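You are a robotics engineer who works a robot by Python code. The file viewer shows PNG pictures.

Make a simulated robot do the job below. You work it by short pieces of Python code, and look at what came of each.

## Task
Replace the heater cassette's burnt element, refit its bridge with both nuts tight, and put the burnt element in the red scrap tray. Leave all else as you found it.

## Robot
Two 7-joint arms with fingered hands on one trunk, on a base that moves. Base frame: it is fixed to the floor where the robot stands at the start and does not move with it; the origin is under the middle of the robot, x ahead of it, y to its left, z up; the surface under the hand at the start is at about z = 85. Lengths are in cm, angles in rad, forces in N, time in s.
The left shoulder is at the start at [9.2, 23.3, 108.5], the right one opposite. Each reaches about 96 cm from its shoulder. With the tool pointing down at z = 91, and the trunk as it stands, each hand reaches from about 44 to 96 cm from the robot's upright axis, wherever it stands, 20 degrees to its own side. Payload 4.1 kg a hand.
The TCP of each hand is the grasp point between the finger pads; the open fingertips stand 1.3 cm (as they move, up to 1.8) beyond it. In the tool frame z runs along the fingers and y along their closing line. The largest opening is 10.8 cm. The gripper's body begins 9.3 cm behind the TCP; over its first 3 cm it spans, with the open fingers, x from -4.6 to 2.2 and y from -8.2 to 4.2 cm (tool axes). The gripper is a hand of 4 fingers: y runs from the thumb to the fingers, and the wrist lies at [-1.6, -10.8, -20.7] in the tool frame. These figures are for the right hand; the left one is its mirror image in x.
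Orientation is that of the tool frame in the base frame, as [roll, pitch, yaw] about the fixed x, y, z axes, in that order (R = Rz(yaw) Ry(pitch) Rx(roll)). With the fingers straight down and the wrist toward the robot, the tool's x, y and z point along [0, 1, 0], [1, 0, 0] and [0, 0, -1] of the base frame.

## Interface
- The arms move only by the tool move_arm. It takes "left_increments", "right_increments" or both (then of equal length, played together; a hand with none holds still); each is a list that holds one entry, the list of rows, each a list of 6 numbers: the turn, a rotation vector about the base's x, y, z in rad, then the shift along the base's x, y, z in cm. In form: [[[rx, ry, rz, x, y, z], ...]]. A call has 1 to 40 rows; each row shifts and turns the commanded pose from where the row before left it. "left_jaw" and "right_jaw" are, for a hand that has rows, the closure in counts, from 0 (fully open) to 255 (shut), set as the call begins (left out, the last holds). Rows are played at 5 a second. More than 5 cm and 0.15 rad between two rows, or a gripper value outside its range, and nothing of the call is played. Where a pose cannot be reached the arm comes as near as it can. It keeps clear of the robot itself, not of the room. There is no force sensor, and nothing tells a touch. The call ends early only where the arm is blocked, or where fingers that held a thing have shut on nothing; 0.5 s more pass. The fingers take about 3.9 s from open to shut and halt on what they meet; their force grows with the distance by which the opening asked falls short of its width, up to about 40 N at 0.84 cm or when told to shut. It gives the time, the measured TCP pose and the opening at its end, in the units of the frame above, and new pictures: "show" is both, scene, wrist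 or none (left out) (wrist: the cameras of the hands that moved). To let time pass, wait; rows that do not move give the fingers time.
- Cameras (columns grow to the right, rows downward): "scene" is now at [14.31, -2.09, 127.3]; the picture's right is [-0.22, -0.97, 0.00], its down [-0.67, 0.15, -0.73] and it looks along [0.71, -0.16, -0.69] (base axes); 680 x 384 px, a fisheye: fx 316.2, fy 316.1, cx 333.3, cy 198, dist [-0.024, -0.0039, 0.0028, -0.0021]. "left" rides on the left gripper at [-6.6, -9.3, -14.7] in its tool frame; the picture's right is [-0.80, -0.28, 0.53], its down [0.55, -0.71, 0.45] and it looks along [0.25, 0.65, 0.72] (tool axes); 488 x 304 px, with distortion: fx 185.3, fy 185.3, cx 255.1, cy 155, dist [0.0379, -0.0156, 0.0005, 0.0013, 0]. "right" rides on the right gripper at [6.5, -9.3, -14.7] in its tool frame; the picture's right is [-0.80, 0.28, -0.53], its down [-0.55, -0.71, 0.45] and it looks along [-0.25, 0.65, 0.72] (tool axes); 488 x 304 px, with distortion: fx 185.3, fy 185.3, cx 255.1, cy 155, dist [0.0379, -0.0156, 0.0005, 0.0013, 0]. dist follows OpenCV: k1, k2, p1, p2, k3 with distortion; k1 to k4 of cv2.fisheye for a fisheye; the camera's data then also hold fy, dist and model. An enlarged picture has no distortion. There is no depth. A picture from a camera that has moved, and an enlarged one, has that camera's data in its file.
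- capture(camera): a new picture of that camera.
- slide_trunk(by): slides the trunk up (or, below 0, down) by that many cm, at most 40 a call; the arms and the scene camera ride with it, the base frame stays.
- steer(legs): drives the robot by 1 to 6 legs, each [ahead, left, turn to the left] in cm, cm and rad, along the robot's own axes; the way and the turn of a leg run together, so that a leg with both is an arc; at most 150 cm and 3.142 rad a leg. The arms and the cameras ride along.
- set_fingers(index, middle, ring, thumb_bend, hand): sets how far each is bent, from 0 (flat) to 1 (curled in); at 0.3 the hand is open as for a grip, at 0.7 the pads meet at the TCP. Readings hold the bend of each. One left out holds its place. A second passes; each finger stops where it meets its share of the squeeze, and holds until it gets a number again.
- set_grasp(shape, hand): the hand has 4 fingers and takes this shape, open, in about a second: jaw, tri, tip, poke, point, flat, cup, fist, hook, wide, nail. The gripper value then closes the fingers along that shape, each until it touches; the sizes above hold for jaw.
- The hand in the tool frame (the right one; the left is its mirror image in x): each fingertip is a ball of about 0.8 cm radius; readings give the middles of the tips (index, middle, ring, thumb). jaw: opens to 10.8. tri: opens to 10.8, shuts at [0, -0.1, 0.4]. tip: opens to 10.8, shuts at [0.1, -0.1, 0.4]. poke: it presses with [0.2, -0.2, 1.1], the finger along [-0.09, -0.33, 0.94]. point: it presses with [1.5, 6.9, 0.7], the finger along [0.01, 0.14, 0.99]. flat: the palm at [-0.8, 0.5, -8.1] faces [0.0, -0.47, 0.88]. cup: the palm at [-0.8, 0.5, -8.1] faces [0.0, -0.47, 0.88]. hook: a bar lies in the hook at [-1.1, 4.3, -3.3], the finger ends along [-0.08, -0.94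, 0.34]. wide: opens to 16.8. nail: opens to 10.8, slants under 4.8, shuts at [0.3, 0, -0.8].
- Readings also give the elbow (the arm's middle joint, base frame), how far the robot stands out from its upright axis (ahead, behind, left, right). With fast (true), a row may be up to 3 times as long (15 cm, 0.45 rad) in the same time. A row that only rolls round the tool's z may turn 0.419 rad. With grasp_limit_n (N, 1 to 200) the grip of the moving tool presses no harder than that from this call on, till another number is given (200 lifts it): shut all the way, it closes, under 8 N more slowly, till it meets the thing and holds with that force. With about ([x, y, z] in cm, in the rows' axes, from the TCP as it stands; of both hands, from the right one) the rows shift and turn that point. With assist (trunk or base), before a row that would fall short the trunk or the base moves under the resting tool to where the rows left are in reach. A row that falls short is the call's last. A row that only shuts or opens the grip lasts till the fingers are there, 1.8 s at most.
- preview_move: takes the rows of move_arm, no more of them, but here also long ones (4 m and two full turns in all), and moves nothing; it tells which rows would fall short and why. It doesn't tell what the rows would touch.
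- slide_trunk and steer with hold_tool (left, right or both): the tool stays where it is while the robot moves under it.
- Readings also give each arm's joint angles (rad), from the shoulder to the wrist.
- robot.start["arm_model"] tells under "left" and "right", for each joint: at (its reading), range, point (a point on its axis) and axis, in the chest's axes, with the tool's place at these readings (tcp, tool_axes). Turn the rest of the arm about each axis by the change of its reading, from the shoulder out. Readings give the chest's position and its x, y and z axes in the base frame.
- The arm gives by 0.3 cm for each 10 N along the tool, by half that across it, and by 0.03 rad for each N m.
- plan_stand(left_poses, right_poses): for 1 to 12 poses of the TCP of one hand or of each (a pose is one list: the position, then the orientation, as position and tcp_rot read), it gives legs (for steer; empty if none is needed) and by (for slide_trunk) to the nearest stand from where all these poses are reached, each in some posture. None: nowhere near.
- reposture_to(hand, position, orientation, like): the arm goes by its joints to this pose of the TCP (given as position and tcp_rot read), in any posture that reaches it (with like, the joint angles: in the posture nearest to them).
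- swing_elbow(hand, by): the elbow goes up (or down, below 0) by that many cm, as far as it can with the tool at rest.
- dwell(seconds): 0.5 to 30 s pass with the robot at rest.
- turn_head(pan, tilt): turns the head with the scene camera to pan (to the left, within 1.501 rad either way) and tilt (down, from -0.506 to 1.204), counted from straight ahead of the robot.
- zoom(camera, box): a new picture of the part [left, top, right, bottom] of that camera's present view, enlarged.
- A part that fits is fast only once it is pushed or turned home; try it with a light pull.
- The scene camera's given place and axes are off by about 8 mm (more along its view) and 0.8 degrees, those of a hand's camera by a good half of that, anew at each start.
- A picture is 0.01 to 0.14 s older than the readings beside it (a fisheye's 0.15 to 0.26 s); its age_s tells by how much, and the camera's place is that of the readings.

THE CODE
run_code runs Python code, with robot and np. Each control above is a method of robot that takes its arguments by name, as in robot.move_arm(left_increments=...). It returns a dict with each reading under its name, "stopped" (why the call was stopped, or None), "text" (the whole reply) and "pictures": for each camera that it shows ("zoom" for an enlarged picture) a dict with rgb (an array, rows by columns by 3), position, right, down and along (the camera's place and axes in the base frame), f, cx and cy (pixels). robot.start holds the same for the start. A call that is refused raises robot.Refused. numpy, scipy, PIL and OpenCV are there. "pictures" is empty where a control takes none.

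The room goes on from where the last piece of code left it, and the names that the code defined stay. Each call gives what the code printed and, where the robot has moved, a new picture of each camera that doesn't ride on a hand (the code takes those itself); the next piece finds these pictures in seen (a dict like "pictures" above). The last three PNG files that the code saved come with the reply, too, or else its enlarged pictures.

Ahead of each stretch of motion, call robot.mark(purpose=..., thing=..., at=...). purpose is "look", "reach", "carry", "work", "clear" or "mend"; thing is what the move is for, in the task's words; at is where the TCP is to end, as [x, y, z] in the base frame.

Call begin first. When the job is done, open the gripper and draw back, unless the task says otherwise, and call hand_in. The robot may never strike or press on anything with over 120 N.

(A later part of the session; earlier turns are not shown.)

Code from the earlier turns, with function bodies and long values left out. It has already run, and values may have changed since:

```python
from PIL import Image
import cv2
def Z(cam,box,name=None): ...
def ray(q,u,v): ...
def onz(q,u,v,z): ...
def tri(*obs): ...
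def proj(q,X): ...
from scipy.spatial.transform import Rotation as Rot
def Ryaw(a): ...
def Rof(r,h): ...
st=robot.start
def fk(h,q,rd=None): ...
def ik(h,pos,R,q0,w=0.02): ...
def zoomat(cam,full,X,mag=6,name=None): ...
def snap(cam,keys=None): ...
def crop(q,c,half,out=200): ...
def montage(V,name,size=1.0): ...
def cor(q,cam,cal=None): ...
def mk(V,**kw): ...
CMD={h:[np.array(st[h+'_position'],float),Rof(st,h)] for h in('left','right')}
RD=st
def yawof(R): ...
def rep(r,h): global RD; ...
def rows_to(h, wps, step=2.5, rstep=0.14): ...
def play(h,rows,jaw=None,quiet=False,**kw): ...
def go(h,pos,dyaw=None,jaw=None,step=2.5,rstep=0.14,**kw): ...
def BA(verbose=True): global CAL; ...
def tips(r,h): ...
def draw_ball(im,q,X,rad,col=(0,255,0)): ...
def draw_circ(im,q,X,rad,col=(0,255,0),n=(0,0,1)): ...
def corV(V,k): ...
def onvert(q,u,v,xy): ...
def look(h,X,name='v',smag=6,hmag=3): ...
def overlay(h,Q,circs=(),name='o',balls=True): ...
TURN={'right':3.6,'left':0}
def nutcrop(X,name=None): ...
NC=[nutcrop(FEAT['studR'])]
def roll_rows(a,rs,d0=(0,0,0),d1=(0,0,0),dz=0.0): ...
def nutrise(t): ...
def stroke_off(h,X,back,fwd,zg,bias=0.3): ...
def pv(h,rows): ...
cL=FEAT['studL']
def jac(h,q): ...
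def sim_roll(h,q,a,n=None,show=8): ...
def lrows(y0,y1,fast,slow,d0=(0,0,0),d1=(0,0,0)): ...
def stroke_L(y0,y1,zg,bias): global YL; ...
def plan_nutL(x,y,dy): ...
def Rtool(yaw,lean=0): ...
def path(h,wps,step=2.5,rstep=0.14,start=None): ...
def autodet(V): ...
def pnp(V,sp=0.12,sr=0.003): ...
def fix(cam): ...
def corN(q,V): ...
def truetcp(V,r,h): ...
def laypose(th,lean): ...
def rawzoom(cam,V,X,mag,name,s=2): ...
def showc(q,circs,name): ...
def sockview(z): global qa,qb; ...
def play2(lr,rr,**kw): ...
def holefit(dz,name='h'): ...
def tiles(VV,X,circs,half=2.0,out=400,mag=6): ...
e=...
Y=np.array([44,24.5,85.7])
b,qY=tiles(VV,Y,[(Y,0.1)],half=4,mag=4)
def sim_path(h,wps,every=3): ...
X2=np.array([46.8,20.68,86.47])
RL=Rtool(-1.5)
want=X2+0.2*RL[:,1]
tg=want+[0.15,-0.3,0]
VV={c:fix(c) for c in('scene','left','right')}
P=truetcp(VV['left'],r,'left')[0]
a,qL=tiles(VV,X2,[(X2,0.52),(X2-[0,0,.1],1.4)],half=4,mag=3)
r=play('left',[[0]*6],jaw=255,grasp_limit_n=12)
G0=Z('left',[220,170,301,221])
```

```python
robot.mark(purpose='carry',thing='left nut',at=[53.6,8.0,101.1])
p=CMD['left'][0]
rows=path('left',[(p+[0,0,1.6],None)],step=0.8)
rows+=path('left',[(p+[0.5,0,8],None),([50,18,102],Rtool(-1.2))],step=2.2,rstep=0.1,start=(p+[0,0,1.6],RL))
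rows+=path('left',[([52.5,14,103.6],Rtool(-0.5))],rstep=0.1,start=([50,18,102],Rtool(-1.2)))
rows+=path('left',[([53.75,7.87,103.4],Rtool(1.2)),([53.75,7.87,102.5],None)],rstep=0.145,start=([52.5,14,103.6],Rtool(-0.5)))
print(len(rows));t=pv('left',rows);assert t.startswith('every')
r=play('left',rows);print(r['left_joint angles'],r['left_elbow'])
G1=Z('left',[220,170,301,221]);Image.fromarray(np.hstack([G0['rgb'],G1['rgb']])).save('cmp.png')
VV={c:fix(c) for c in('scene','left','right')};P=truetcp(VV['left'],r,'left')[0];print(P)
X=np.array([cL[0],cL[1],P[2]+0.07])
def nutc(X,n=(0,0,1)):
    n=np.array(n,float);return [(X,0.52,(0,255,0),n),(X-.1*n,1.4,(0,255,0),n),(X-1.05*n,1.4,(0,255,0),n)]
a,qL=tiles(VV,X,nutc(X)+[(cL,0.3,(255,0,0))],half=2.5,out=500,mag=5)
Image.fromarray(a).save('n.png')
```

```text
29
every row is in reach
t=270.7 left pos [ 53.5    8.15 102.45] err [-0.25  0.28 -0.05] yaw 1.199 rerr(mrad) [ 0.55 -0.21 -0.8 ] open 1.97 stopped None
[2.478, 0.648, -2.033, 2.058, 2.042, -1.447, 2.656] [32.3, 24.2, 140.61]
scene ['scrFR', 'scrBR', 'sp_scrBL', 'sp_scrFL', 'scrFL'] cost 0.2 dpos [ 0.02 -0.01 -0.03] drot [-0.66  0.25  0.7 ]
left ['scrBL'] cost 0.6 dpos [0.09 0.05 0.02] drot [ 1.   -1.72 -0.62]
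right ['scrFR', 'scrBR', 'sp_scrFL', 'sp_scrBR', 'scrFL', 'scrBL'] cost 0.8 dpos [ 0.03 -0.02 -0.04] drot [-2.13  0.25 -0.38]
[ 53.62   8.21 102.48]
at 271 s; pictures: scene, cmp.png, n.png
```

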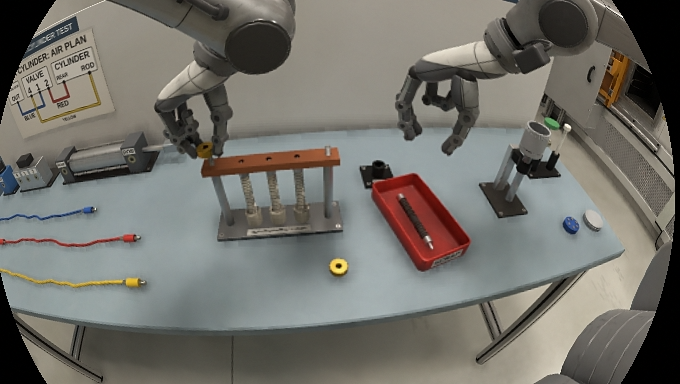

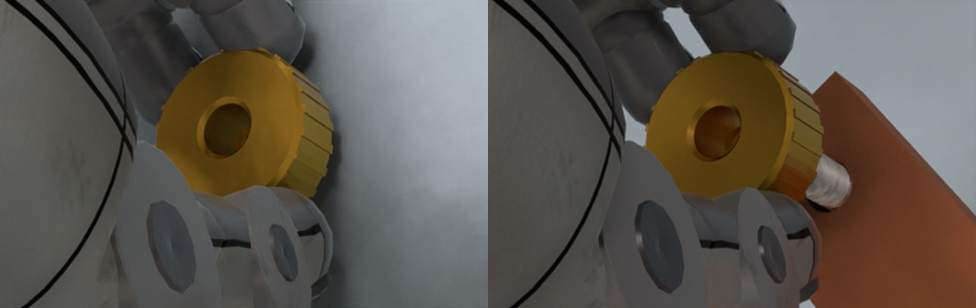

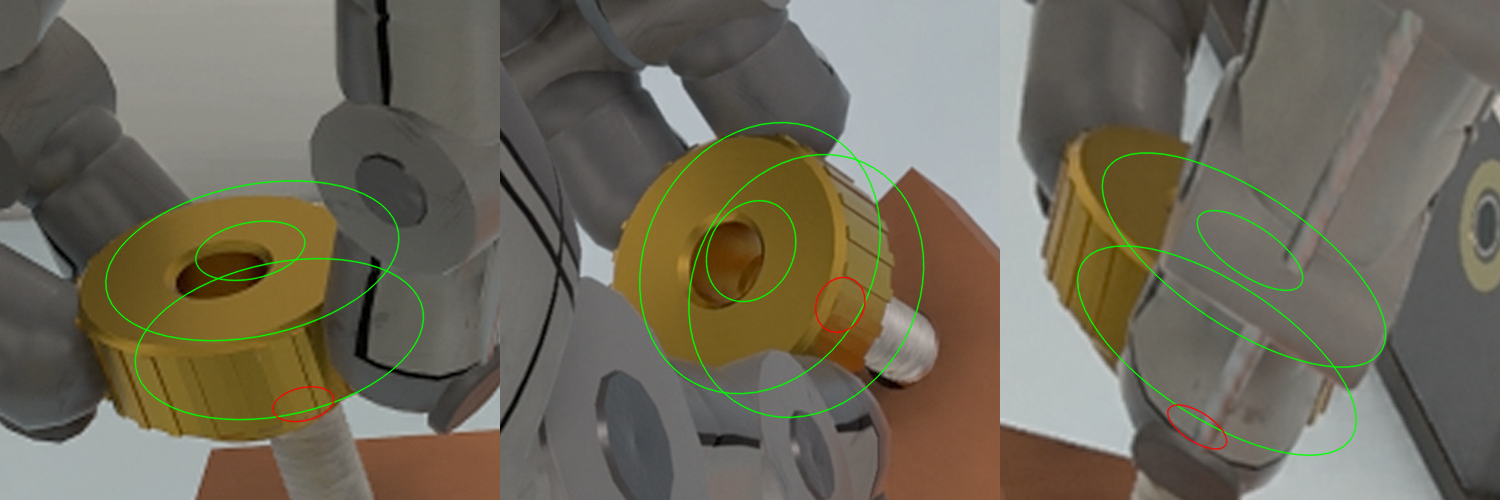

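```python
Xn,e=tri((qL[0],218,270),(qL[1],221,262));print(Xn,e,Xn-cL)
studc=lambda c:[([c[0],c[1],z],0.4,(255,0,0)) for z in (99.14,100.0)]
a,qL=tiles(VV,Xn-[0,0,1.2],nutc(Xn)+studc(cL),half=2.8,out=500,mag=4)
Image.fromarray(a).save('n.png')
```

```text
[ 53.26   8.11 102.52] [0.04, 0.04] [-0.3   0.25  1.86]
at 271 s; pictures: n.png
```

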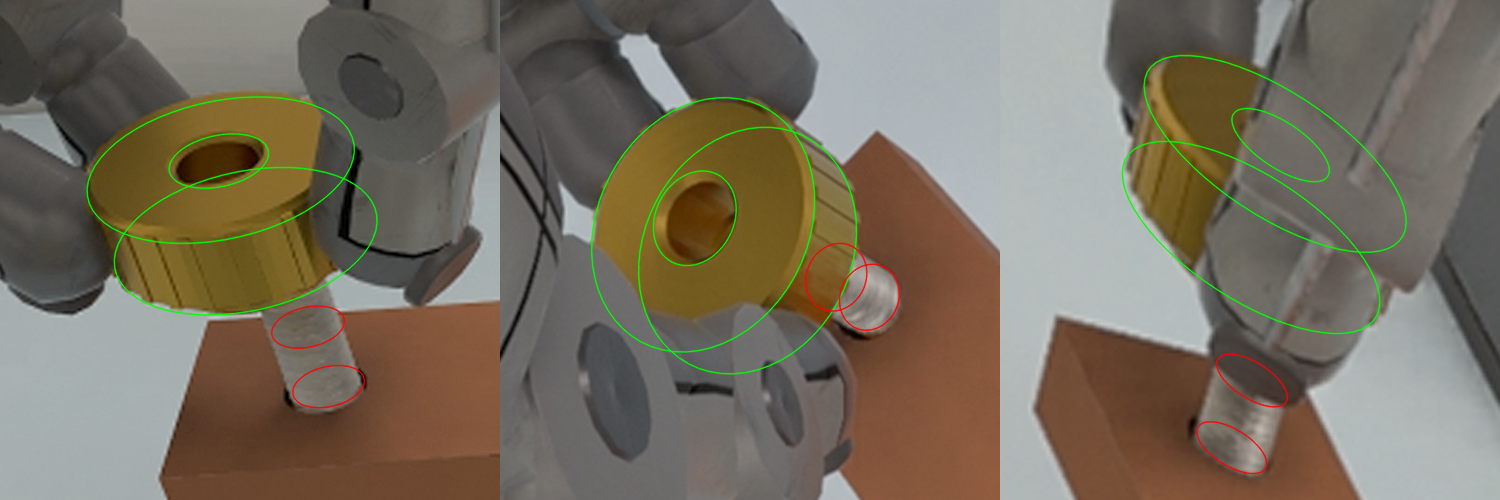

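```python
r=play('left',[[0,0,0,0.26,-0.19,-0.2]])
VV={c:fix(c) for c in('scene','left','right')};P=truetcp(VV['left'],r,'left')[0];print(P)
X=np.array([cL[0]-0.04,cL[1]+0.06,102.32])
a,qL=tiles(VV,X-[0,0,1.2],nutc(X)+studc(X),half=2.8,out=500,mag=4)
Image.fromarray(a).save('n.png')
```

```text
t=271.4 left pos [ 53.71   8.07 102.38] err [-0.3   0.39  0.08] yaw 1.199 rerr(mrad) [ 0.55 -0.21 -0.8 ] open 1.97 stopped None
scene ['scrFR', 'scrBR', 'sp_scrBL', 'sp_scrFL', 'scrFL'] cost 0.1 dpos [ 0.   -0.   -0.02] drot [-0.67  0.24  0.77]
left ['scrBL'] cost 0.2 dpos [ 0.02 -0.05 -0.02] drot [-1.14 -0.31 -0.13]
right ['scrFR', 'scrBR', 'sp_scrFL', 'sp_scrBR', 'scrFL', 'scrBL'] cost 0.7 dpos [ 0.03 -0.01 -0.05] drot [-2.16  0.33 -0.47]
[ 53.73   8.   102.35]
at 271 s; pictures: scene, n.png
```

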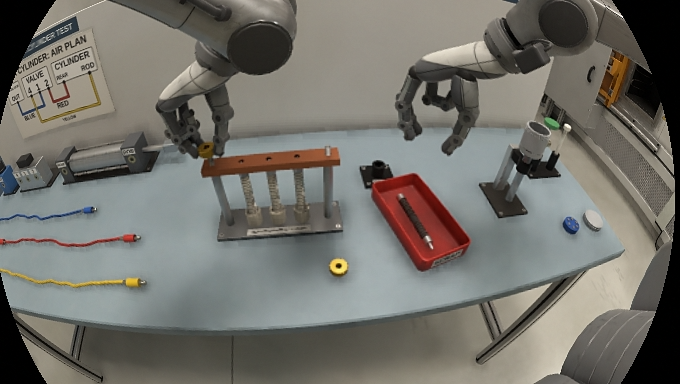

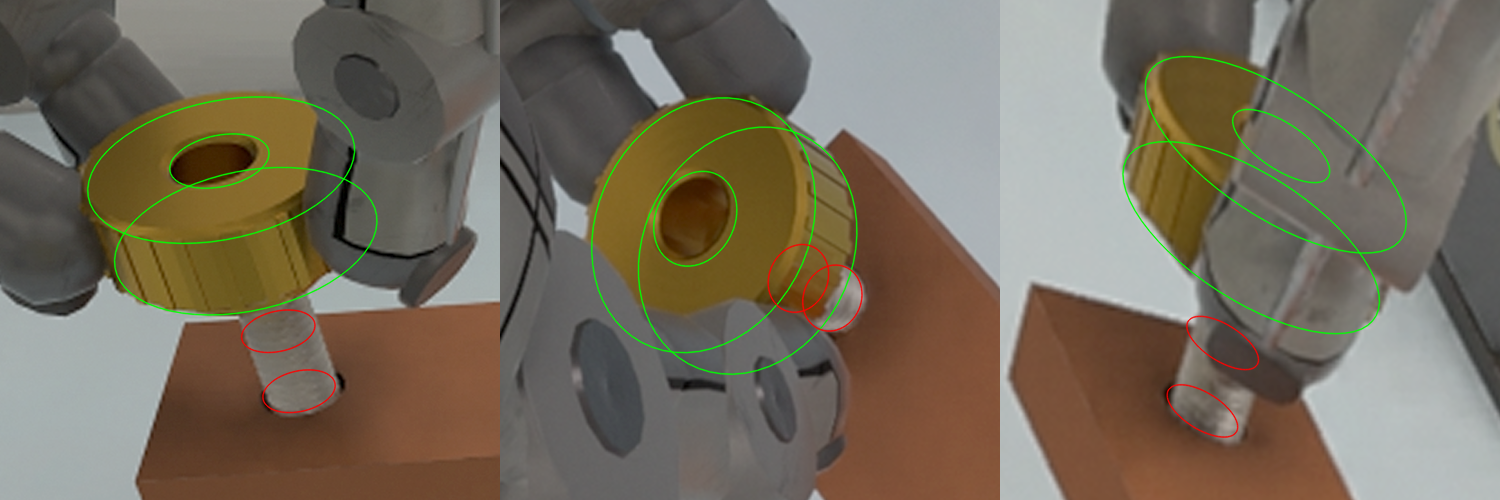

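```python
r=play('left',[[0,0,0,0.05,-0.09,-0.05]]+[[0,0,0,0,0,-0.2]]*6)
G2=Z('left',[220,170,301,221]);Image.fromarray(np.hstack([G1['rgb'],G2['rgb']])).save('cmp.png')
VV={c:fix(c) for c in('scene','left','right')};P=truetcp(VV['left'],r,'left')[0];print(P)
X=np.array([cL[0]-0.04,cL[1]+0.04,101.16])
a,qL=tiles(VV,X-[0,0,0.6],nutc(X),half=2.8,out=500,mag=4)
Image.fromarray(a).save('n.png')
NC.append(nutcrop(cL));print(nutrise(NC[-1])-0.02)
```

```text
t=273.3 left pos [ 53.73   7.99 100.98] err [-0.33  0.4  -0.07] yaw 1.199 rerr(mrad) [ 0.55 -0.21 -0.8 ] open 1.97 stopped None
scene ['scrFR', 'scrBR', 'sp_scrBL', 'sp_scrFL', 'scrFL'] cost 0.2 dpos [ 0.02 -0.01 -0.03] drot [-0.63  0.13  0.58]
left ['scrBL'] cost 1.2 dpos [ 0.09 -0.1  -0.04] drot [-2.09 -1.75 -0.72]
right ['scrFR', 'scrBR', 'sp_scrFL', 'sp_scrBR', 'scrFL', 'scrBL'] cost 0.7 dpos [ 0.03 -0.03 -0.05] drot [-1.93  0.2  -0.48]
[ 53.86   7.86 100.92]
0.5962790697674418
at 273 s; pictures: scene, cmp.png, n.png
```

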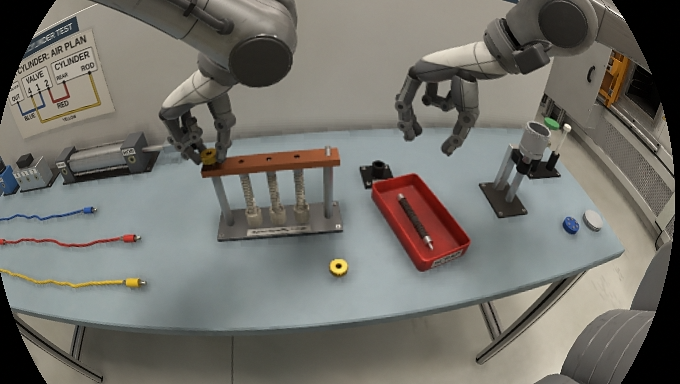

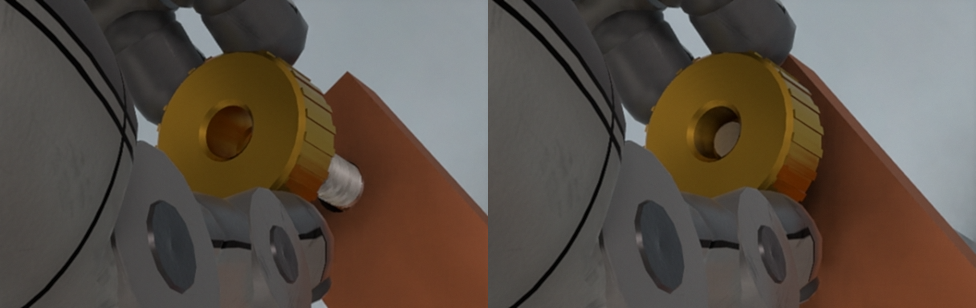

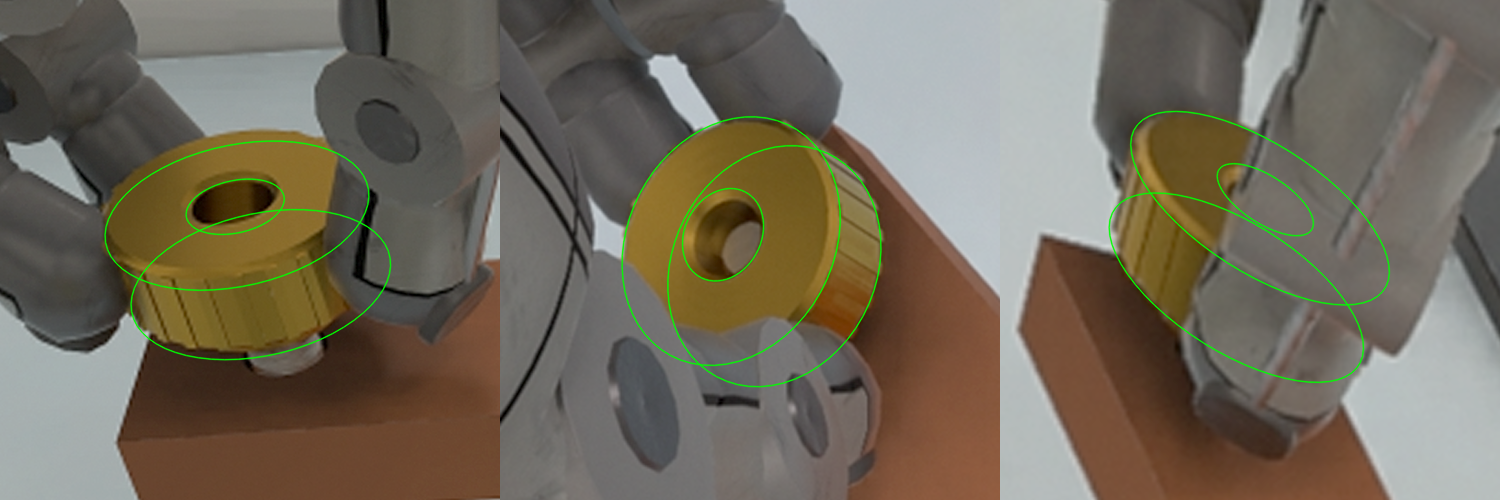

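```python
robot.mark(purpose='work',thing='left nut',at=[53.6,7.9,100.6])
rows=[[0,0,0,0,0,-0.15]]+lrows(1.2,-3.5,0.149,0.11)
print(len(rows))
rows=np.array(rows,float)
rows[1:7,3]+=-0.15/6;rows[1:7,4]+=0.23/6;rows[1:,5]+=-0.12/(len(rows)-1)
r=play('left',rows,about=[-0.25,-0.08,0],grasp_limit_n=16)
ab=np.array([-0.25,-0.08,0]);CMD['left'][0]=CMD['left'][0]+ab-Rot.from_rotvec([0,0,-4.7]).apply(ab);rep(r,'left');print(CMD['left'][0])
YL=-3.5;TURN['left']=4.7
def nutcheck(h,c,rise,name='n'):
    cams=('scene','left','right') if h=='left' else ('scene','right')
    VV={k:fix(k) for k in cams};X=np.array([c[0],c[1],100.66+rise])
    a,q=tiles(VV,X-[0,0,0.6],nutc(X),half=2.8,out=500,mag=4);Image.fromarray(a).save(name+'.png')
nutcheck('left',cL+[-.04,.04,0],0.41)
```

```text
36
t=281.0 left pos [ 53.4    8.26 100.85] err [-0.51  0.44  0.07] yaw 2.786 rerr(mrad) [-5.7  -3.84  3.21] open 1.85 stopped None
t=281.0 left pos [ 53.4    8.26 100.85] err [-0.18  0.27  0.07] yaw 2.786 rerr(mrad) [-5.7  -3.84  3.21] open 1.85 stopped None
[ 53.58   7.99 100.78]
scene ['scrFR', 'scrBR', 'sp_scrBL', 'sp_scrFL', 'scrFL'] cost 0.2 dpos [ 0.01 -0.01 -0.02] drot [-0.82  0.22  0.42]
left ['scrFL', 'scrBL'] cost 0.1 dpos [ 0.04  0.01 -0.01] drot [ 0.12 -0.82 -0.15]
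right ['scrFR', 'scrBR', 'sp_scrFL', 'sp_scrBR', 'scrFL', 'scrBL'] cost 0.7 dpos [ 0.03 -0.01 -0.05] drot [-2.13  0.3  -0.5 ]
at 281 s; pictures: scene, n.png
```

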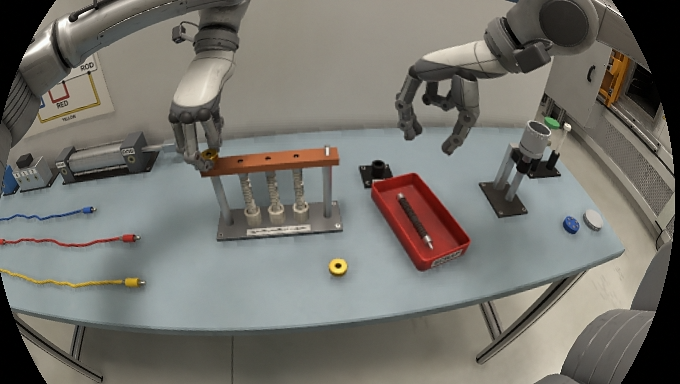

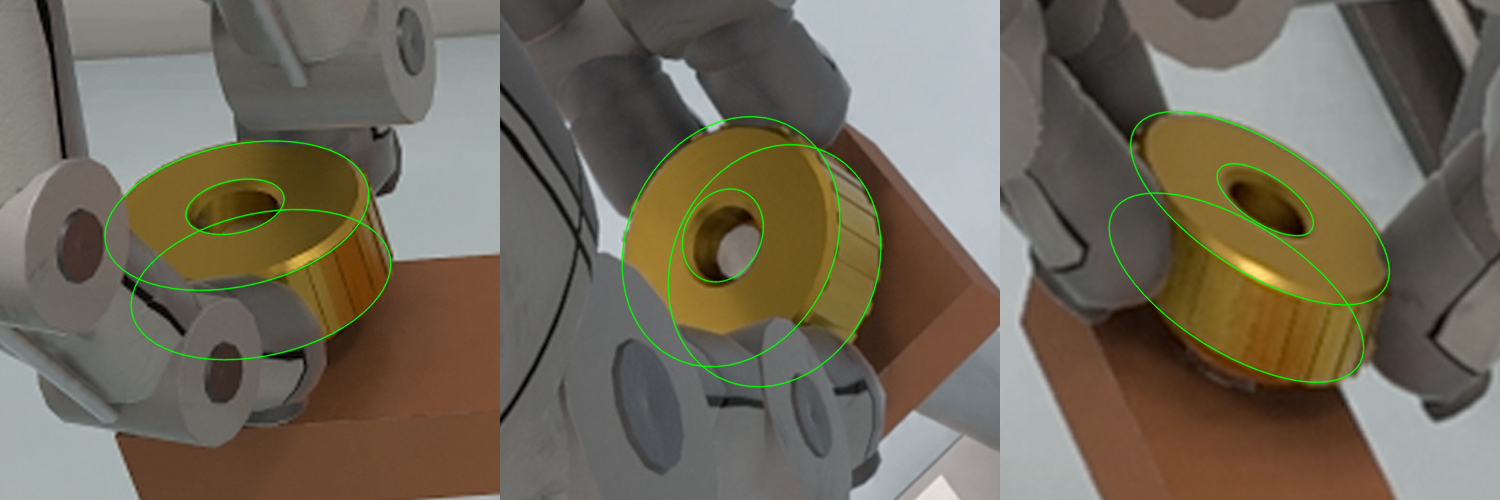

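```python
def on_L(rise,y0=1.2,y1=-3.5,F=20,xy=(53.66,7.72)):
    global YL
    play('left',[[0]*6],jaw=152)
    zg=100.5+rise;d=np.array([*xy,zg])-CMD['left'][0]
    play('left',lrows(YL,y0,0.38,0.2,(d[0],d[1],0.2),(0,0,d[2]-0.2)));YL=y0
    NC.append(nutcrop(cL));print('rise seen',nutrise(NC[-1])-0.02,'expected',rise)
    r=play('left',[[0]*6],jaw=255,grasp_limit_n=F)
    assert 1.3<r['left_opening']<2.6 and not r['stopped']
    if y1 is None: return r
    rows=np.array(lrows(y0,y1,0.26,0.11),float);rows[:,5]+=(y1-y0)*0.0199/len(rows)
    r=play('left',rows);TURN['left']+=y0-y1;YL=y1
    print(r['left_fingertips'],r['left_elbow'])
    assert r['left_opening']>1.0 and not r['stopped']
    return r
r=on_L(0.41);r=on_L(0.316)
nutcheck('left',cL+[-.04,.04,0],0.222)
```

```text
t=282.7 left pos [ 53.42   8.38 100.82] err [-0.16  0.39  0.04] yaw 2.780 rerr(mrad) [ 1.85  2.07 -2.8 ] open 4.45 stopped None
t=286.7 left pos [ 53.37   8.08 101.07] err [-0.29  0.36  0.16] yaw 1.197 rerr(mrad) [-1.85 -0.35 -2.8 ] open 4.4 stopped None
rise seen 0.3986046511627907 expected 0.41
t=288.6 left pos [ 53.34   8.08 101.04] err [-0.32  0.36  0.13] yaw 1.197 rerr(mrad) [-0.38  0.15 -2.8 ] open 1.84 stopped None
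t=294.3 left pos [ 53.6    7.67 100.96] err [-0.06 -0.05  0.14] yaw 2.783 rerr(mrad) [-3.37 -0.44  0.21] open 1.88 stopped None
[[-0.84, 1.63, 0.41], [0.97, 1.33, 0.35], [2.75, -0.43, -7.11], [0.12, -2.01, 0.29]] [43.93, 31.5, 122.54]
t=296.5 left pos [ 53.53   8.01 101.06] err [-0.13  0.29  0.24] yaw 2.783 rerr(mrad) [-1.67  1.26  0.2 ] open 4.39 stopped None
t=300.4 left pos [ 53.54   8.13 100.94] err [-0.12  0.41  0.12] yaw 1.197 rerr(mrad) [-2.42  0.94 -2.8 ] open 4.39 stopped None
rise seen 0.293953488372093 expected 0.316
t=303.0 left pos [ 53.54   8.11 100.92] err [-0.12  0.39  0.1 ] yaw 1.193 rerr(mrad) [-0.02  4.31 -6.79] open 2.06 stopped None
t=308.8 left pos [ 53.46   7.57 100.98] err [-0.2  -0.15  0.26] yaw 2.780 rerr(mrad) [-5.01 -1.95 -2.79] open 1.85 stopped None
[[-0.97, 1.65, 0.36], [0.93, 1.32, 0.41], [2.78, -0.42, -7.07], [0.09, -1.98, 0.27]] [44.03, 31.52, 122.12]
scene ['scrFR', 'scrBR', 'sp_scrBL', 'sp_scrFL', 'scrFL'] cost 0.3 dpos [ 0.02 -0.02 -0.04] drot [-0.81  0.23  0.72]
left ['scrFL', 'scrBL'] cost 0.2 dpos [ 0.04  0.03 -0.03] drot [ 0.5  -1.02 -0.34]
right ['scrFR', 'scrBR', 'sp_scrFL', 'sp_scrBR', 'scrFL', 'scrBL'] cost 1.2 dpos [ 0.05 -0.05 -0.08] drot [-2.6   0.27 -0.18]
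at 309 s; pictures: scene, n.png
```

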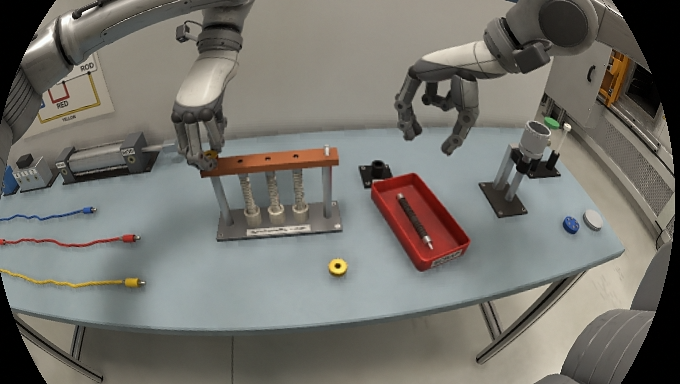

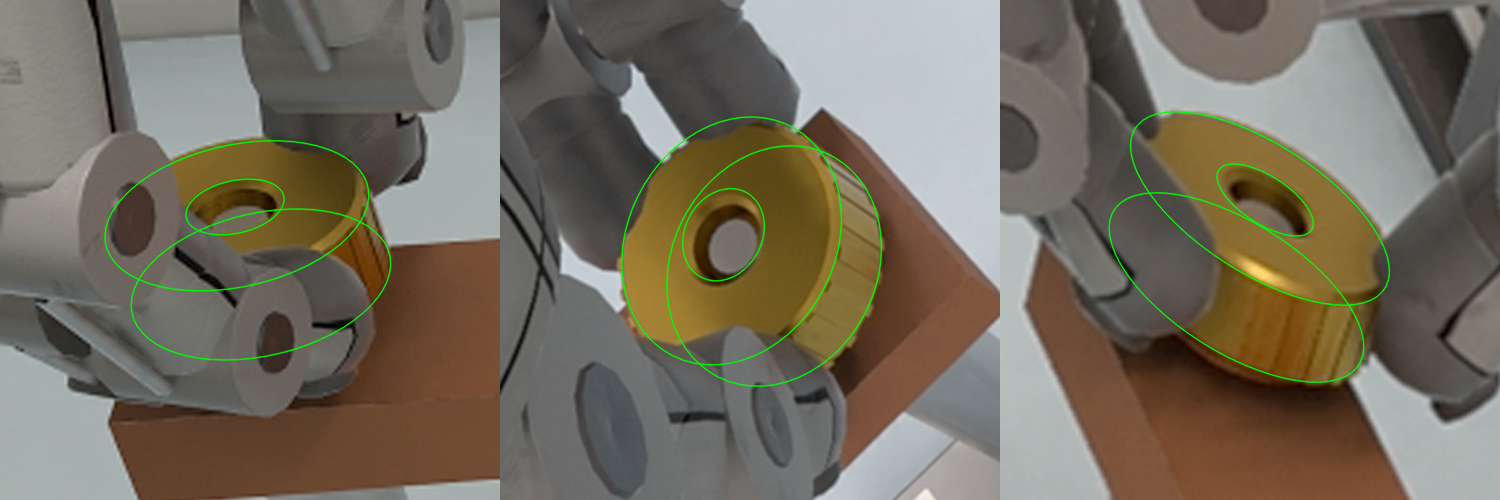

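```python
def roll_about(h,rows,off=-0.18,**kw):
    ab=off*CMD[h][1][:,1];ab[2]=0;a=float(np.sum(np.array(rows)[:,2]))
    try:
        args={h+'_increments':[[list(map(float,w)) for w in rows]]}
        r=robot.move_arm(**args,about=[float(x) for x in ab],**kw)
        for w in rows:
            CMD[h][0]=CMD[h][0]+np.array(w[3:]);CMD[h][1]=Rot.from_rotvec(w[:3]).as_matrix()@CMD[h][1]
        CMD[h][0]=CMD[h][0]+ab-Rot.from_rotvec([0,0,a]).apply(ab);rep(r,h)
        if r['stopped']: print(r['text'])
        return r
    except robot.Refused as e:
        print('refused',e);return play(h,rows,**kw)
def on_L(rise,y0=1.2,y1=-3.5,F=20):
    global YL
    play('left',[[0]*6],jaw=152)
    xy=np.array([53.72,7.55])+0.18*Ryaw(y0)[:2,1]
    zg=100.42+rise;d=np.array([*xy,zg])-CMD['left'][0]
    play('left',lrows(YL,y0,0.38,0.2,(d[0],d[1],0.2),(0,0,d[2]-0.2)));YL=y0
    NC.append(nutcrop(cL));print('rise seen',nutrise(NC[-1])-0.02,'expected',rise)
    r=play('left',[[0]*6],jaw=255,grasp_limit_n=F)
    assert 1.3<r['left_opening']<2.6 and not r['stopped']
    if y1 is None: return r
    rows=np.array(lrows(y0,y1,0.26,0.11),float);rows[:,5]+=(y1-y0)*0.0199/len(rows)
    r=roll_about('left',rows);TURN['left']+=y0-y1;YL=y1
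    print(r['left_fingertips'],r['left_elbow'])
    assert r['left_opening']>1.0 and not r['stopped']
    return r
r=on_L(0.215)
nutcheck('left',cL+[-.04,.04,0],0.12)
r=on_L(0.12,y1=None,F=30)
T0=Z('left',[220,170,301,221],'t0')
Image.fromarray(np.hstack(NC[-2:])).save('nc.png')
```

```text
t=310.9 left pos [ 53.59   8.03 100.97] err [-0.07  0.31  0.25] yaw 2.783 rerr(mrad) [2.9  4.89 0.21] open 4.47 stopped None
t=314.8 left pos [ 53.55   8.17 100.92] err [-0.24  0.45  0.28] yaw 1.199 rerr(mrad) [ 0.17  2.08 -0.8 ] open 4.47 stopped None
rise seen 0.21255813953488373 expected 0.215
t=316.7 left pos [ 53.67   8.01 100.85] err [-0.12  0.29  0.21] yaw 1.197 rerr(mrad) [-0.03  4.31 -2.79] open 1.78 stopped None
t=322.4 left pos [ 53.53   7.89 100.82] err [-0.02  0.28  0.28] yaw 2.775 rerr(mrad) [-6.76  1.93 -7.79] open 1.64 stopped None
[[-1.07, 1.58, 0.39], [0.97, 1.39, 0.38], [2.73, -0.5, -7.16], [0.12, -2.01, 0.33]] [44.26, 31.76, 122.25]
scene ['scrFR', 'scrBR', 'sp_scrBL', 'sp_scrFL', 'scrFL'] cost 0.2 dpos [ 0.02 -0.02 -0.03] drot [-0.74  0.41  0.35]
left ['scrFL', 'scrBL'] cost 0.3 dpos [-0.01  0.03 -0.04] drot [ 0.63 -0.36 -0.38]
right ['scrFR', 'scrBR', 'sp_scrFL', 'sp_scrBR', 'scrFL', 'scrBL'] cost 0.6 dpos [ 0.04 -0.    0.02] drot [-0.73 -0.6   0.01]
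t=323.8 left pos [ 53.39   7.93 101.01] err [-0.16  0.32  0.47] yaw 2.782 rerr(mrad) [-0.73  0.91 -0.8 ] open 4.42 stopped None
t=327.8 left pos [ 53.67   7.99 101.03] err [-0.12  0.27  0.49] yaw 1.200 rerr(mrad) [ 1.54 -5.96  0.21] open 4.45 stopped None
rise seen 0.11953488372093023 expected 0.12
t=329.7 left pos [ 53.63   7.98 100.99] err [-0.16  0.26  0.45] yaw 1.199 rerr(mrad) [ 2.62 -3.17 -0.79] open 1.79 stopped None
at 330 s; pictures: scene, n.png, t0.png, nc.png
```

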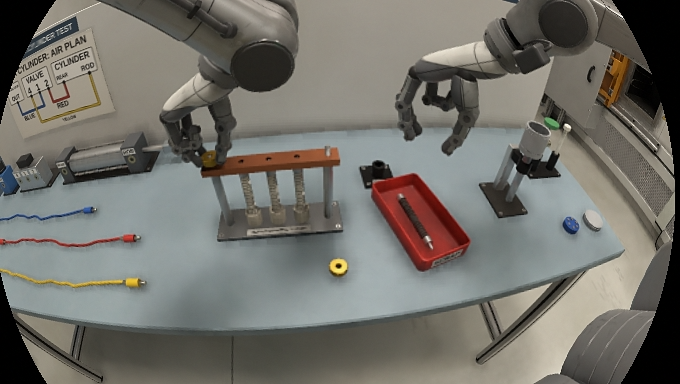

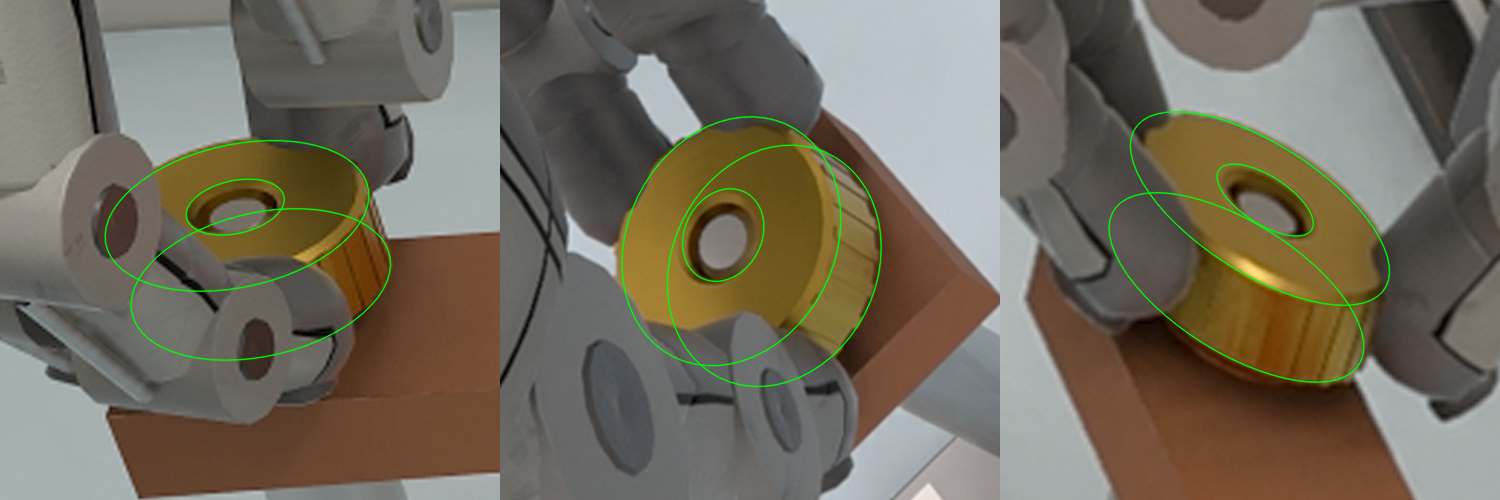

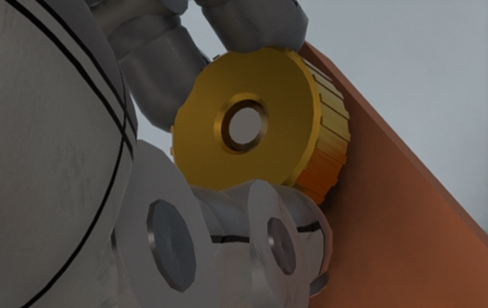

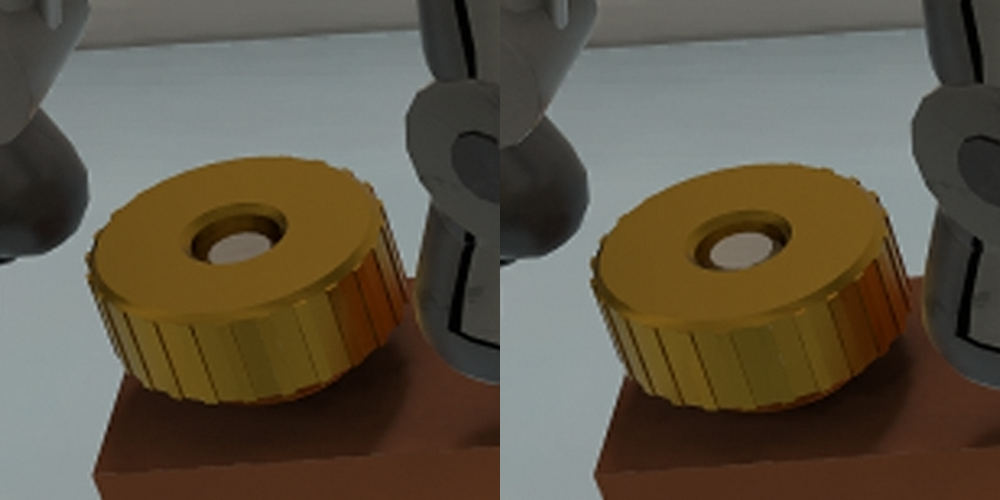

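```python
robot.mark(purpose='mend',thing='left nut',at=[53.6,8.0,100.6])
r=play('left',[[0]*6],jaw=170)
CMD['left'][0][2]=r['left_position'][2]
r=play('left',[[0,0,0,0,0,100.6-CMD['left'][0][2]]])
r=play('left',[[0]*6],jaw=255,grasp_limit_n=25)
T0=Z('left',[220,170,301,221])
assert 1.5<r['left_opening']<2.6 and r['left_position'][2]<100.8
robot.mark(purpose='work',thing='left nut',at=[53.4,7.9,100.55])
rows=np.array(lrows(1.2,-3.5,0.26,0.11),float);rows[-1,5]=-0.05
r=roll_about('left',rows);TURN['left']+=4.7;YL=-3.5
T1=Z('left',[220,170,301,221]);Image.fromarray(np.hstack([T0['rgb'],T1['rgb']])).save('cmp.png')
print(r['left_fingertips'],TURN)
nutcheck('left',cL+[-.04,.04,0],0.03)
```

```text
t=331.2 left pos [ 53.67   7.95 101.  ] err [-0.12  0.23  0.46] yaw 1.199 rerr(mrad) [ 0.76 -2.44 -0.79] open 3.59 stopped None
t=331.8 left pos [ 53.45   7.97 100.52] err [-0.34  0.25 -0.08] yaw 1.199 rerr(mrad) [ 0.03 -4.31 -0.79] open 3.59 stopped None
t=333.3 left pos [ 53.41   7.96 100.52] err [-0.38  0.24 -0.08] yaw 1.199 rerr(mrad) [ 0.03 -4.31 -0.79] open 1.76 stopped None
t=339.1 left pos [ 53.47   7.85 100.46] err [-0.08  0.24 -0.09] yaw 2.783 rerr(mrad) [-8.05  1.31  0.21] open 1.71 stopped None
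[[-0.9, 1.51, 0.37], [0.93, 1.3, 0.23], [2.7, -0.46, -7.11], [0.07, -1.96, 0.31]] {'right': 27.4, 'left': 23.5}
scene ['scrFR', 'scrBR', 'sp_scrBL', 'sp_scrFL', 'sp_scrBR', 'scrFL'] cost 0.3 dpos [ 0.02 -0.03 -0.03] drot [-0.68  0.47  0.1 ]
left ['scrFL', 'scrBL'] cost 0.8 dpos [ 0.09  0.07 -0.04] drot [ 1.27 -1.96 -0.45]
right ['scrFR', 'scrBR', 'sp_scrFL', 'sp_scrBR', 'scrFL', 'scrBL'] cost 0.6 dpos [ 0.04 -0.    0.02] drot [-0.77 -0.51  0.18]
at 339 s; pictures: scene, cmp.png, n.png
```

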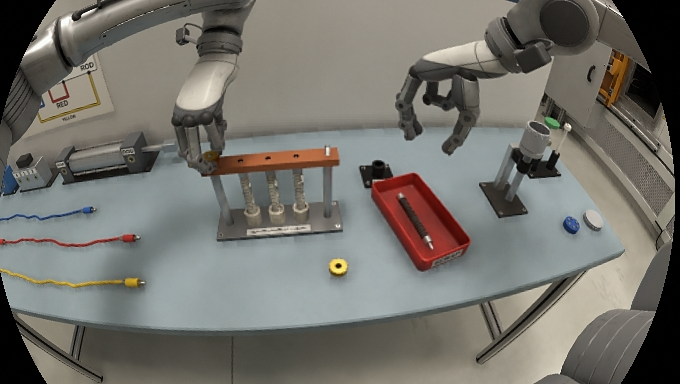

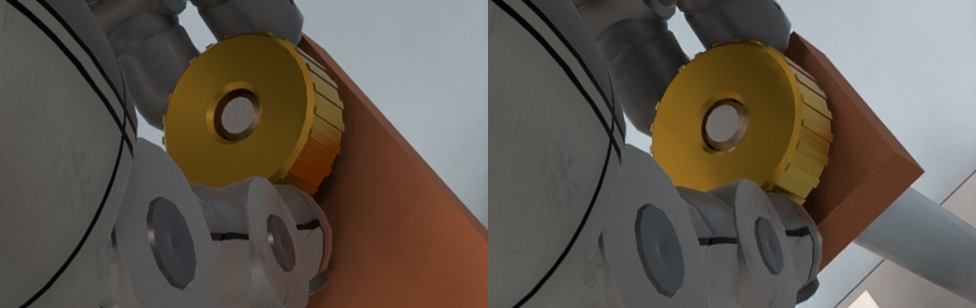

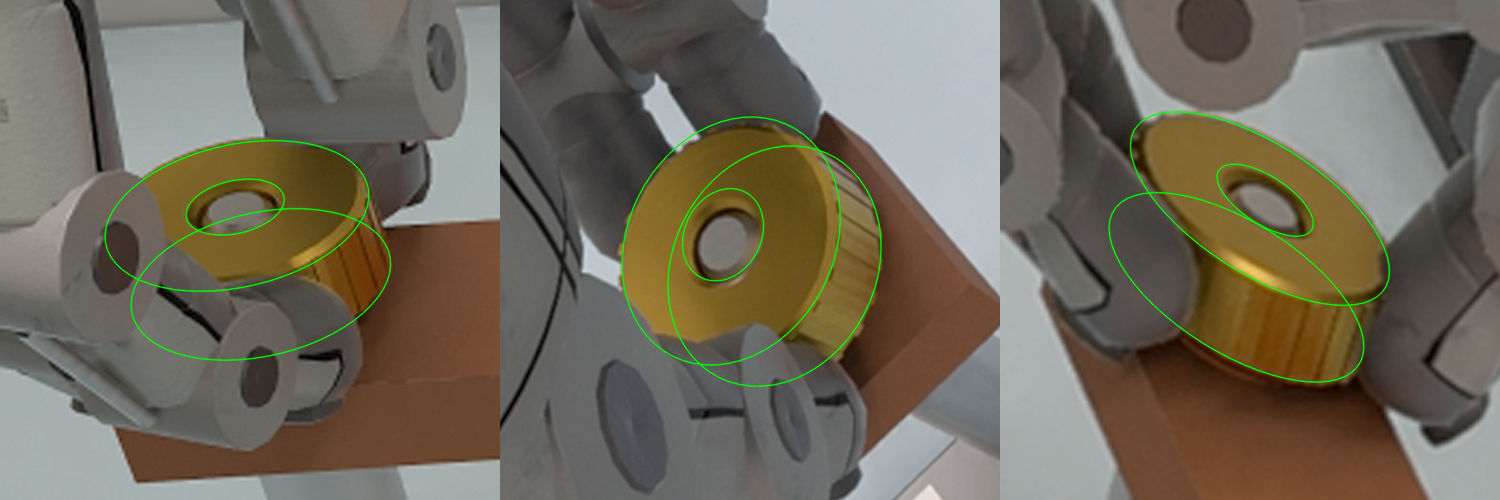

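```python
def unwrap(cam,c,rise=0.0):
    V=dict(cam=cam,full=robot.capture(camera=cam)['pictures'][cam],n=np.zeros(6))
    X=np.array([c[0],c[1],100.66+rise]);q=rawzoom(cam,V,X,6,None,1.0)
    # centre on the stud top (low saturation blob)
    u0=proj(q,X);hsv=cv2.cvtColor(q['rgb'],cv2.COLOR_RGB2HSV);m=((hsv[...,1]<90)&(hsv[...,2]>45)).astype(np.uint8)
    m=cv2.morphologyEx(m,cv2.MORPH_OPEN,np.ones((9,9),np.uint8))
    n,lab,stt,cen=cv2.connectedComponentsWithStats(m);ok=[i for i in range(1,n) if 200<stt[i,4]<3000 and np.linalg.norm(cen[i]-u0)<30]
    sh=cen[min(ok,key=lambda i:np.linalg.norm(cen[i]-u0))]-u0 if ok else np.zeros(2)
    A=np.linspace(0,2*np.pi,1200,endpoint=False);prof=[(r_,0) for r_ in np.linspace(1.15,1.3,12)]+[(1.3+.1*t,-.1*t) for t in np.linspace(0,1,20)]+[(1.4,z) for z in np.linspace(-.1,-1.05,58)]
    P=np.array([np.c_[X[0]+r_*np.cos(A),X[1]+r_*np.sin(A),np.full_like(A,X[2]+z)] for r_,z in prof])-q['position']
    d=P@q['along'];U=q['cx']+q['f']*(P@q['right'])/d+sh[0];W=q['cy']+q['f']*(P@q['down'])/d+sh[1]
    im=cv2.remap(q['rgb'],U.astype(np.float32),W.astype(np.float32),cv2.INTER_CUBIC)
    return (255*(im/255.)**0.7).astype(np.uint8),q['rgb']
play('left',[[0]*6],jaw=152)
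xy=np.array([53.75,7.57])+0.18*Ryaw(0)[:2,1];d=np.array([*xy,100.55])-CMD['left'][0]
r=play('left',lrows(-3.5,0,0.38,0.2,(d[0],d[1],0.3),(0,0,d[2]-0.3)));YL=0
r=play('left',[[0]*6],jaw=255,grasp_limit_n=30);print(r['left_fingertips'])
assert 1.4<r['left_opening']<2.6 and r['left_position'][2]<100.8
UW=[unwrap('left',cL)]
r=roll_about('left',[[0,0,-0.11,0,0,0]]*13);YL-=1.43;print(r['left_fingertips']);UW.append(unwrap('left',cL))
r=roll_about('left',[[0,0,-0.0975,0,0,0]]*4);YL-=0.39;print(r['left_fingertips']);UW.append(unwrap('left',cL))
Image.fromarray(np.vstack([w[0] for w in UW])).save('uw.png');Image.fromarray(np.hstack([w[1] for w in UW[-3:]])).save('cmp.png')
```

```text
t=340.6 left pos [ 53.35   7.79 100.49] err [-0.2   0.18 -0.06] yaw 2.785 rerr(mrad) [1.61 4.3  2.2 ] open 4.54 stopped None
t=343.9 left pos [ 53.82   7.78 100.53] err [-0.11  0.21 -0.02] yaw 0.001 rerr(mrad) [ 2.   -4.59  1.2 ] open 4.55 stopped None
t=345.8 left pos [ 53.74   7.83 100.53] err [-0.19  0.26 -0.02] yaw 0.002 rerr(mrad) [ 4.   -0.59  2.2 ] open 1.96 stopped None
[[-0.98, 1.51, 0.41], [0.92, 1.64, 0.4], [2.76, -0.8, -6.5], [0.11, -2.06, 0.32]]
t=348.9 left pos [ 53.72   7.73 100.45] err [-0.06  0.34 -0.1 ] yaw -1.430 rerr(mrad) [-4.41 -1.64  0.2 ] open 1.75 stopped None
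[[-1.02, 1.42, 0.44], [0.71, 1.47, 0.4], [2.69, -0.41, -7.09], [0.14, -1.96, 0.14]]
t=350.2 left pos [ 53.7    7.53 100.42] err [-0.01  0.13 -0.13] yaw -1.823 rerr(mrad) [-3.26 -2.26 -2.8 ] open 1.75 stopped None
[[-1.02, 1.42, 0.44], [0.93, 1.52, 0.37], [2.69, -0.41, -7.09], [0.14, -1.96, 0.14]]
at 350 s; pictures: scene, uw.png, cmp.png
```

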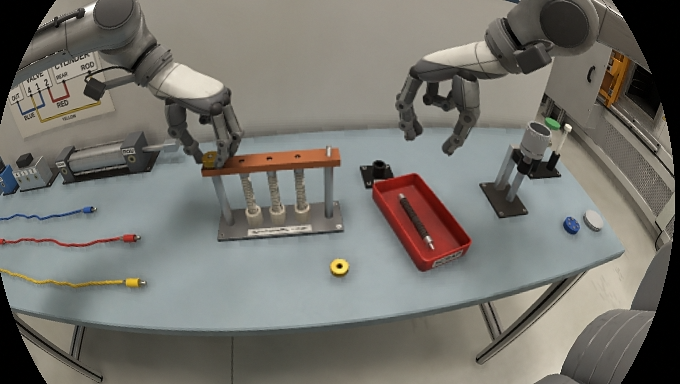

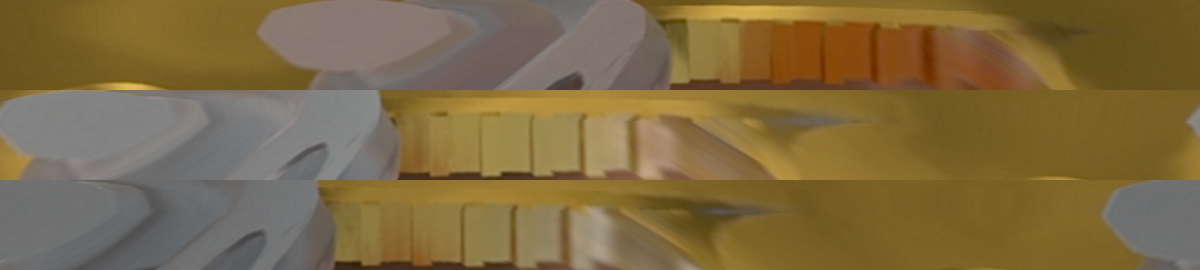

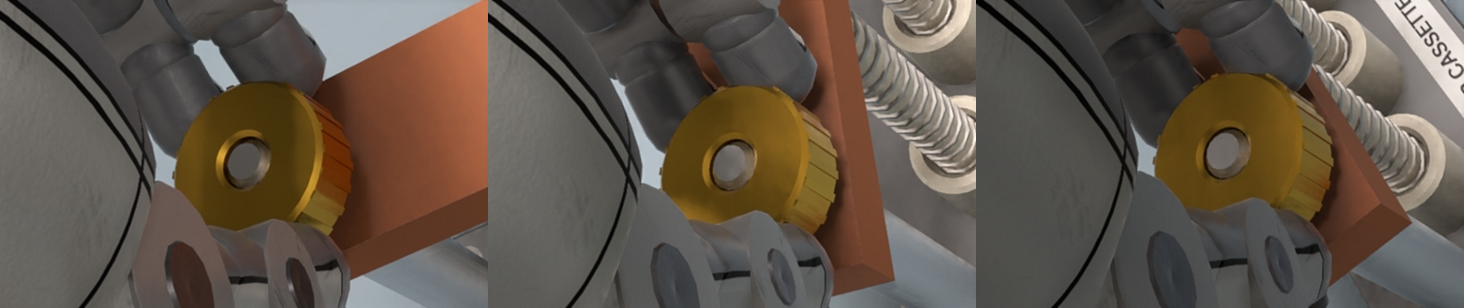

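```python
def tstep(h,c,a=0.39):
    r=roll_about(h,[[0,0,-a/4,0,0,0]]*4);print(r[h+'_fingertips']);UW.append(unwrap(h,c))
    Image.fromarray(np.vstack([w[0] for w in UW[-5:]])).save('uw.png');Image.fromarray(np.hstack([w[1] for w in UW[-3:]])).save('cmp.png');return r
r=tstep('left',cL);YL-=0.39
```

```text
t=351.5 left pos [ 53.5    7.93 100.42] err [-0.14  0.5  -0.13] yaw -2.209 rerr(mrad) [-8.66 -2.29  1.18] open 1.75 stopped None
[[-1.01, 1.39, 0.41], [1.12, 1.53, 0.28], [2.69, -0.41, -7.09], [0.14, -1.96, 0.14]]
at 351 s; pictures: scene, uw.png, cmp.png
```

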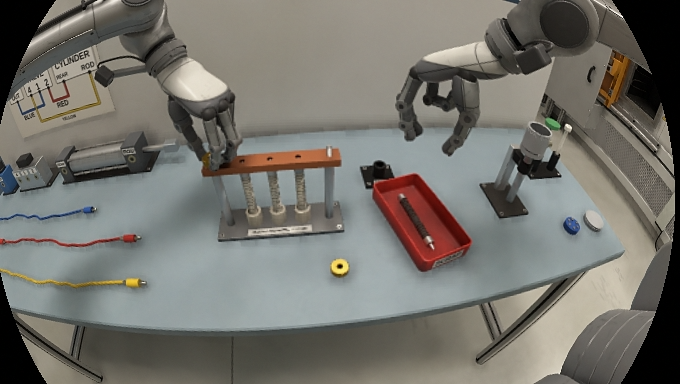

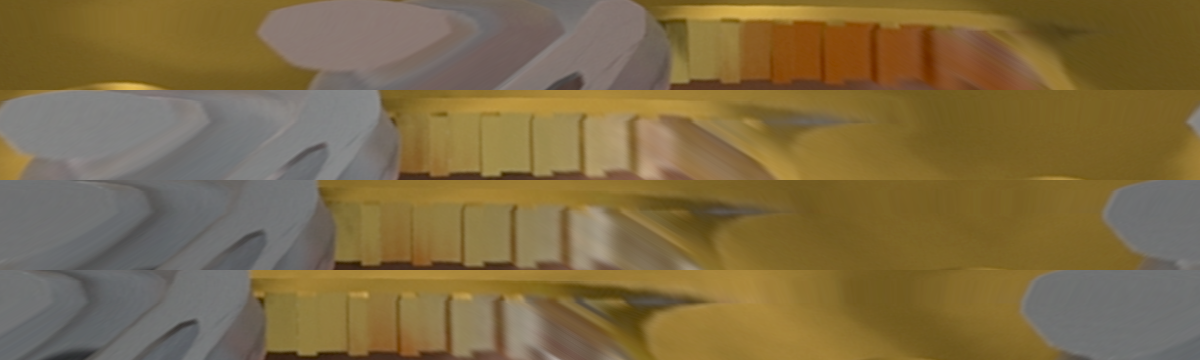

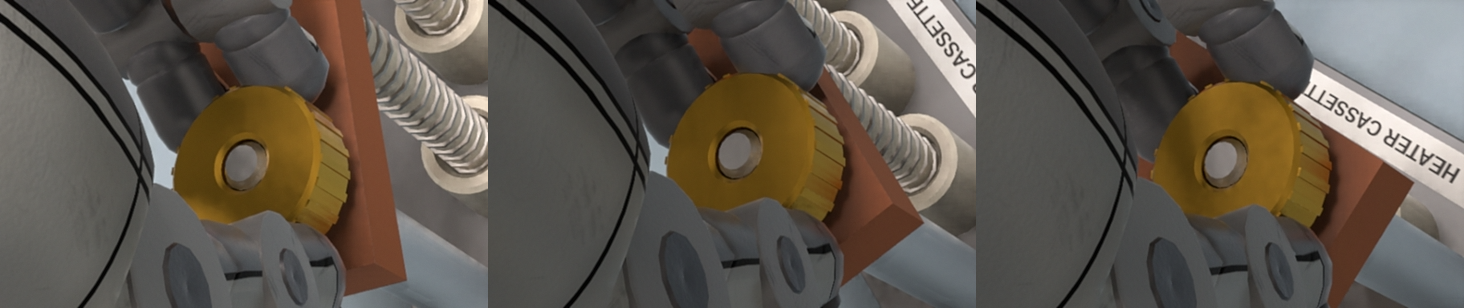

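```python
r=tstep('left',cL);YL-=0.39
```

```text
t=352.8 left pos [ 53.49   7.98 100.42] err [-0.11  0.5  -0.13] yaw -2.601 rerr(mrad) [-5.62 -0.35 -0.8 ] open 1.78 stopped None
[[-0.87, 1.53, 0.41], [1.08, 1.4, 0.29], [2.69, -0.41, -7.09], [0.12, -2.03, 0.31]]
at 353 s; pictures: scene, uw.png, cmp.png
```

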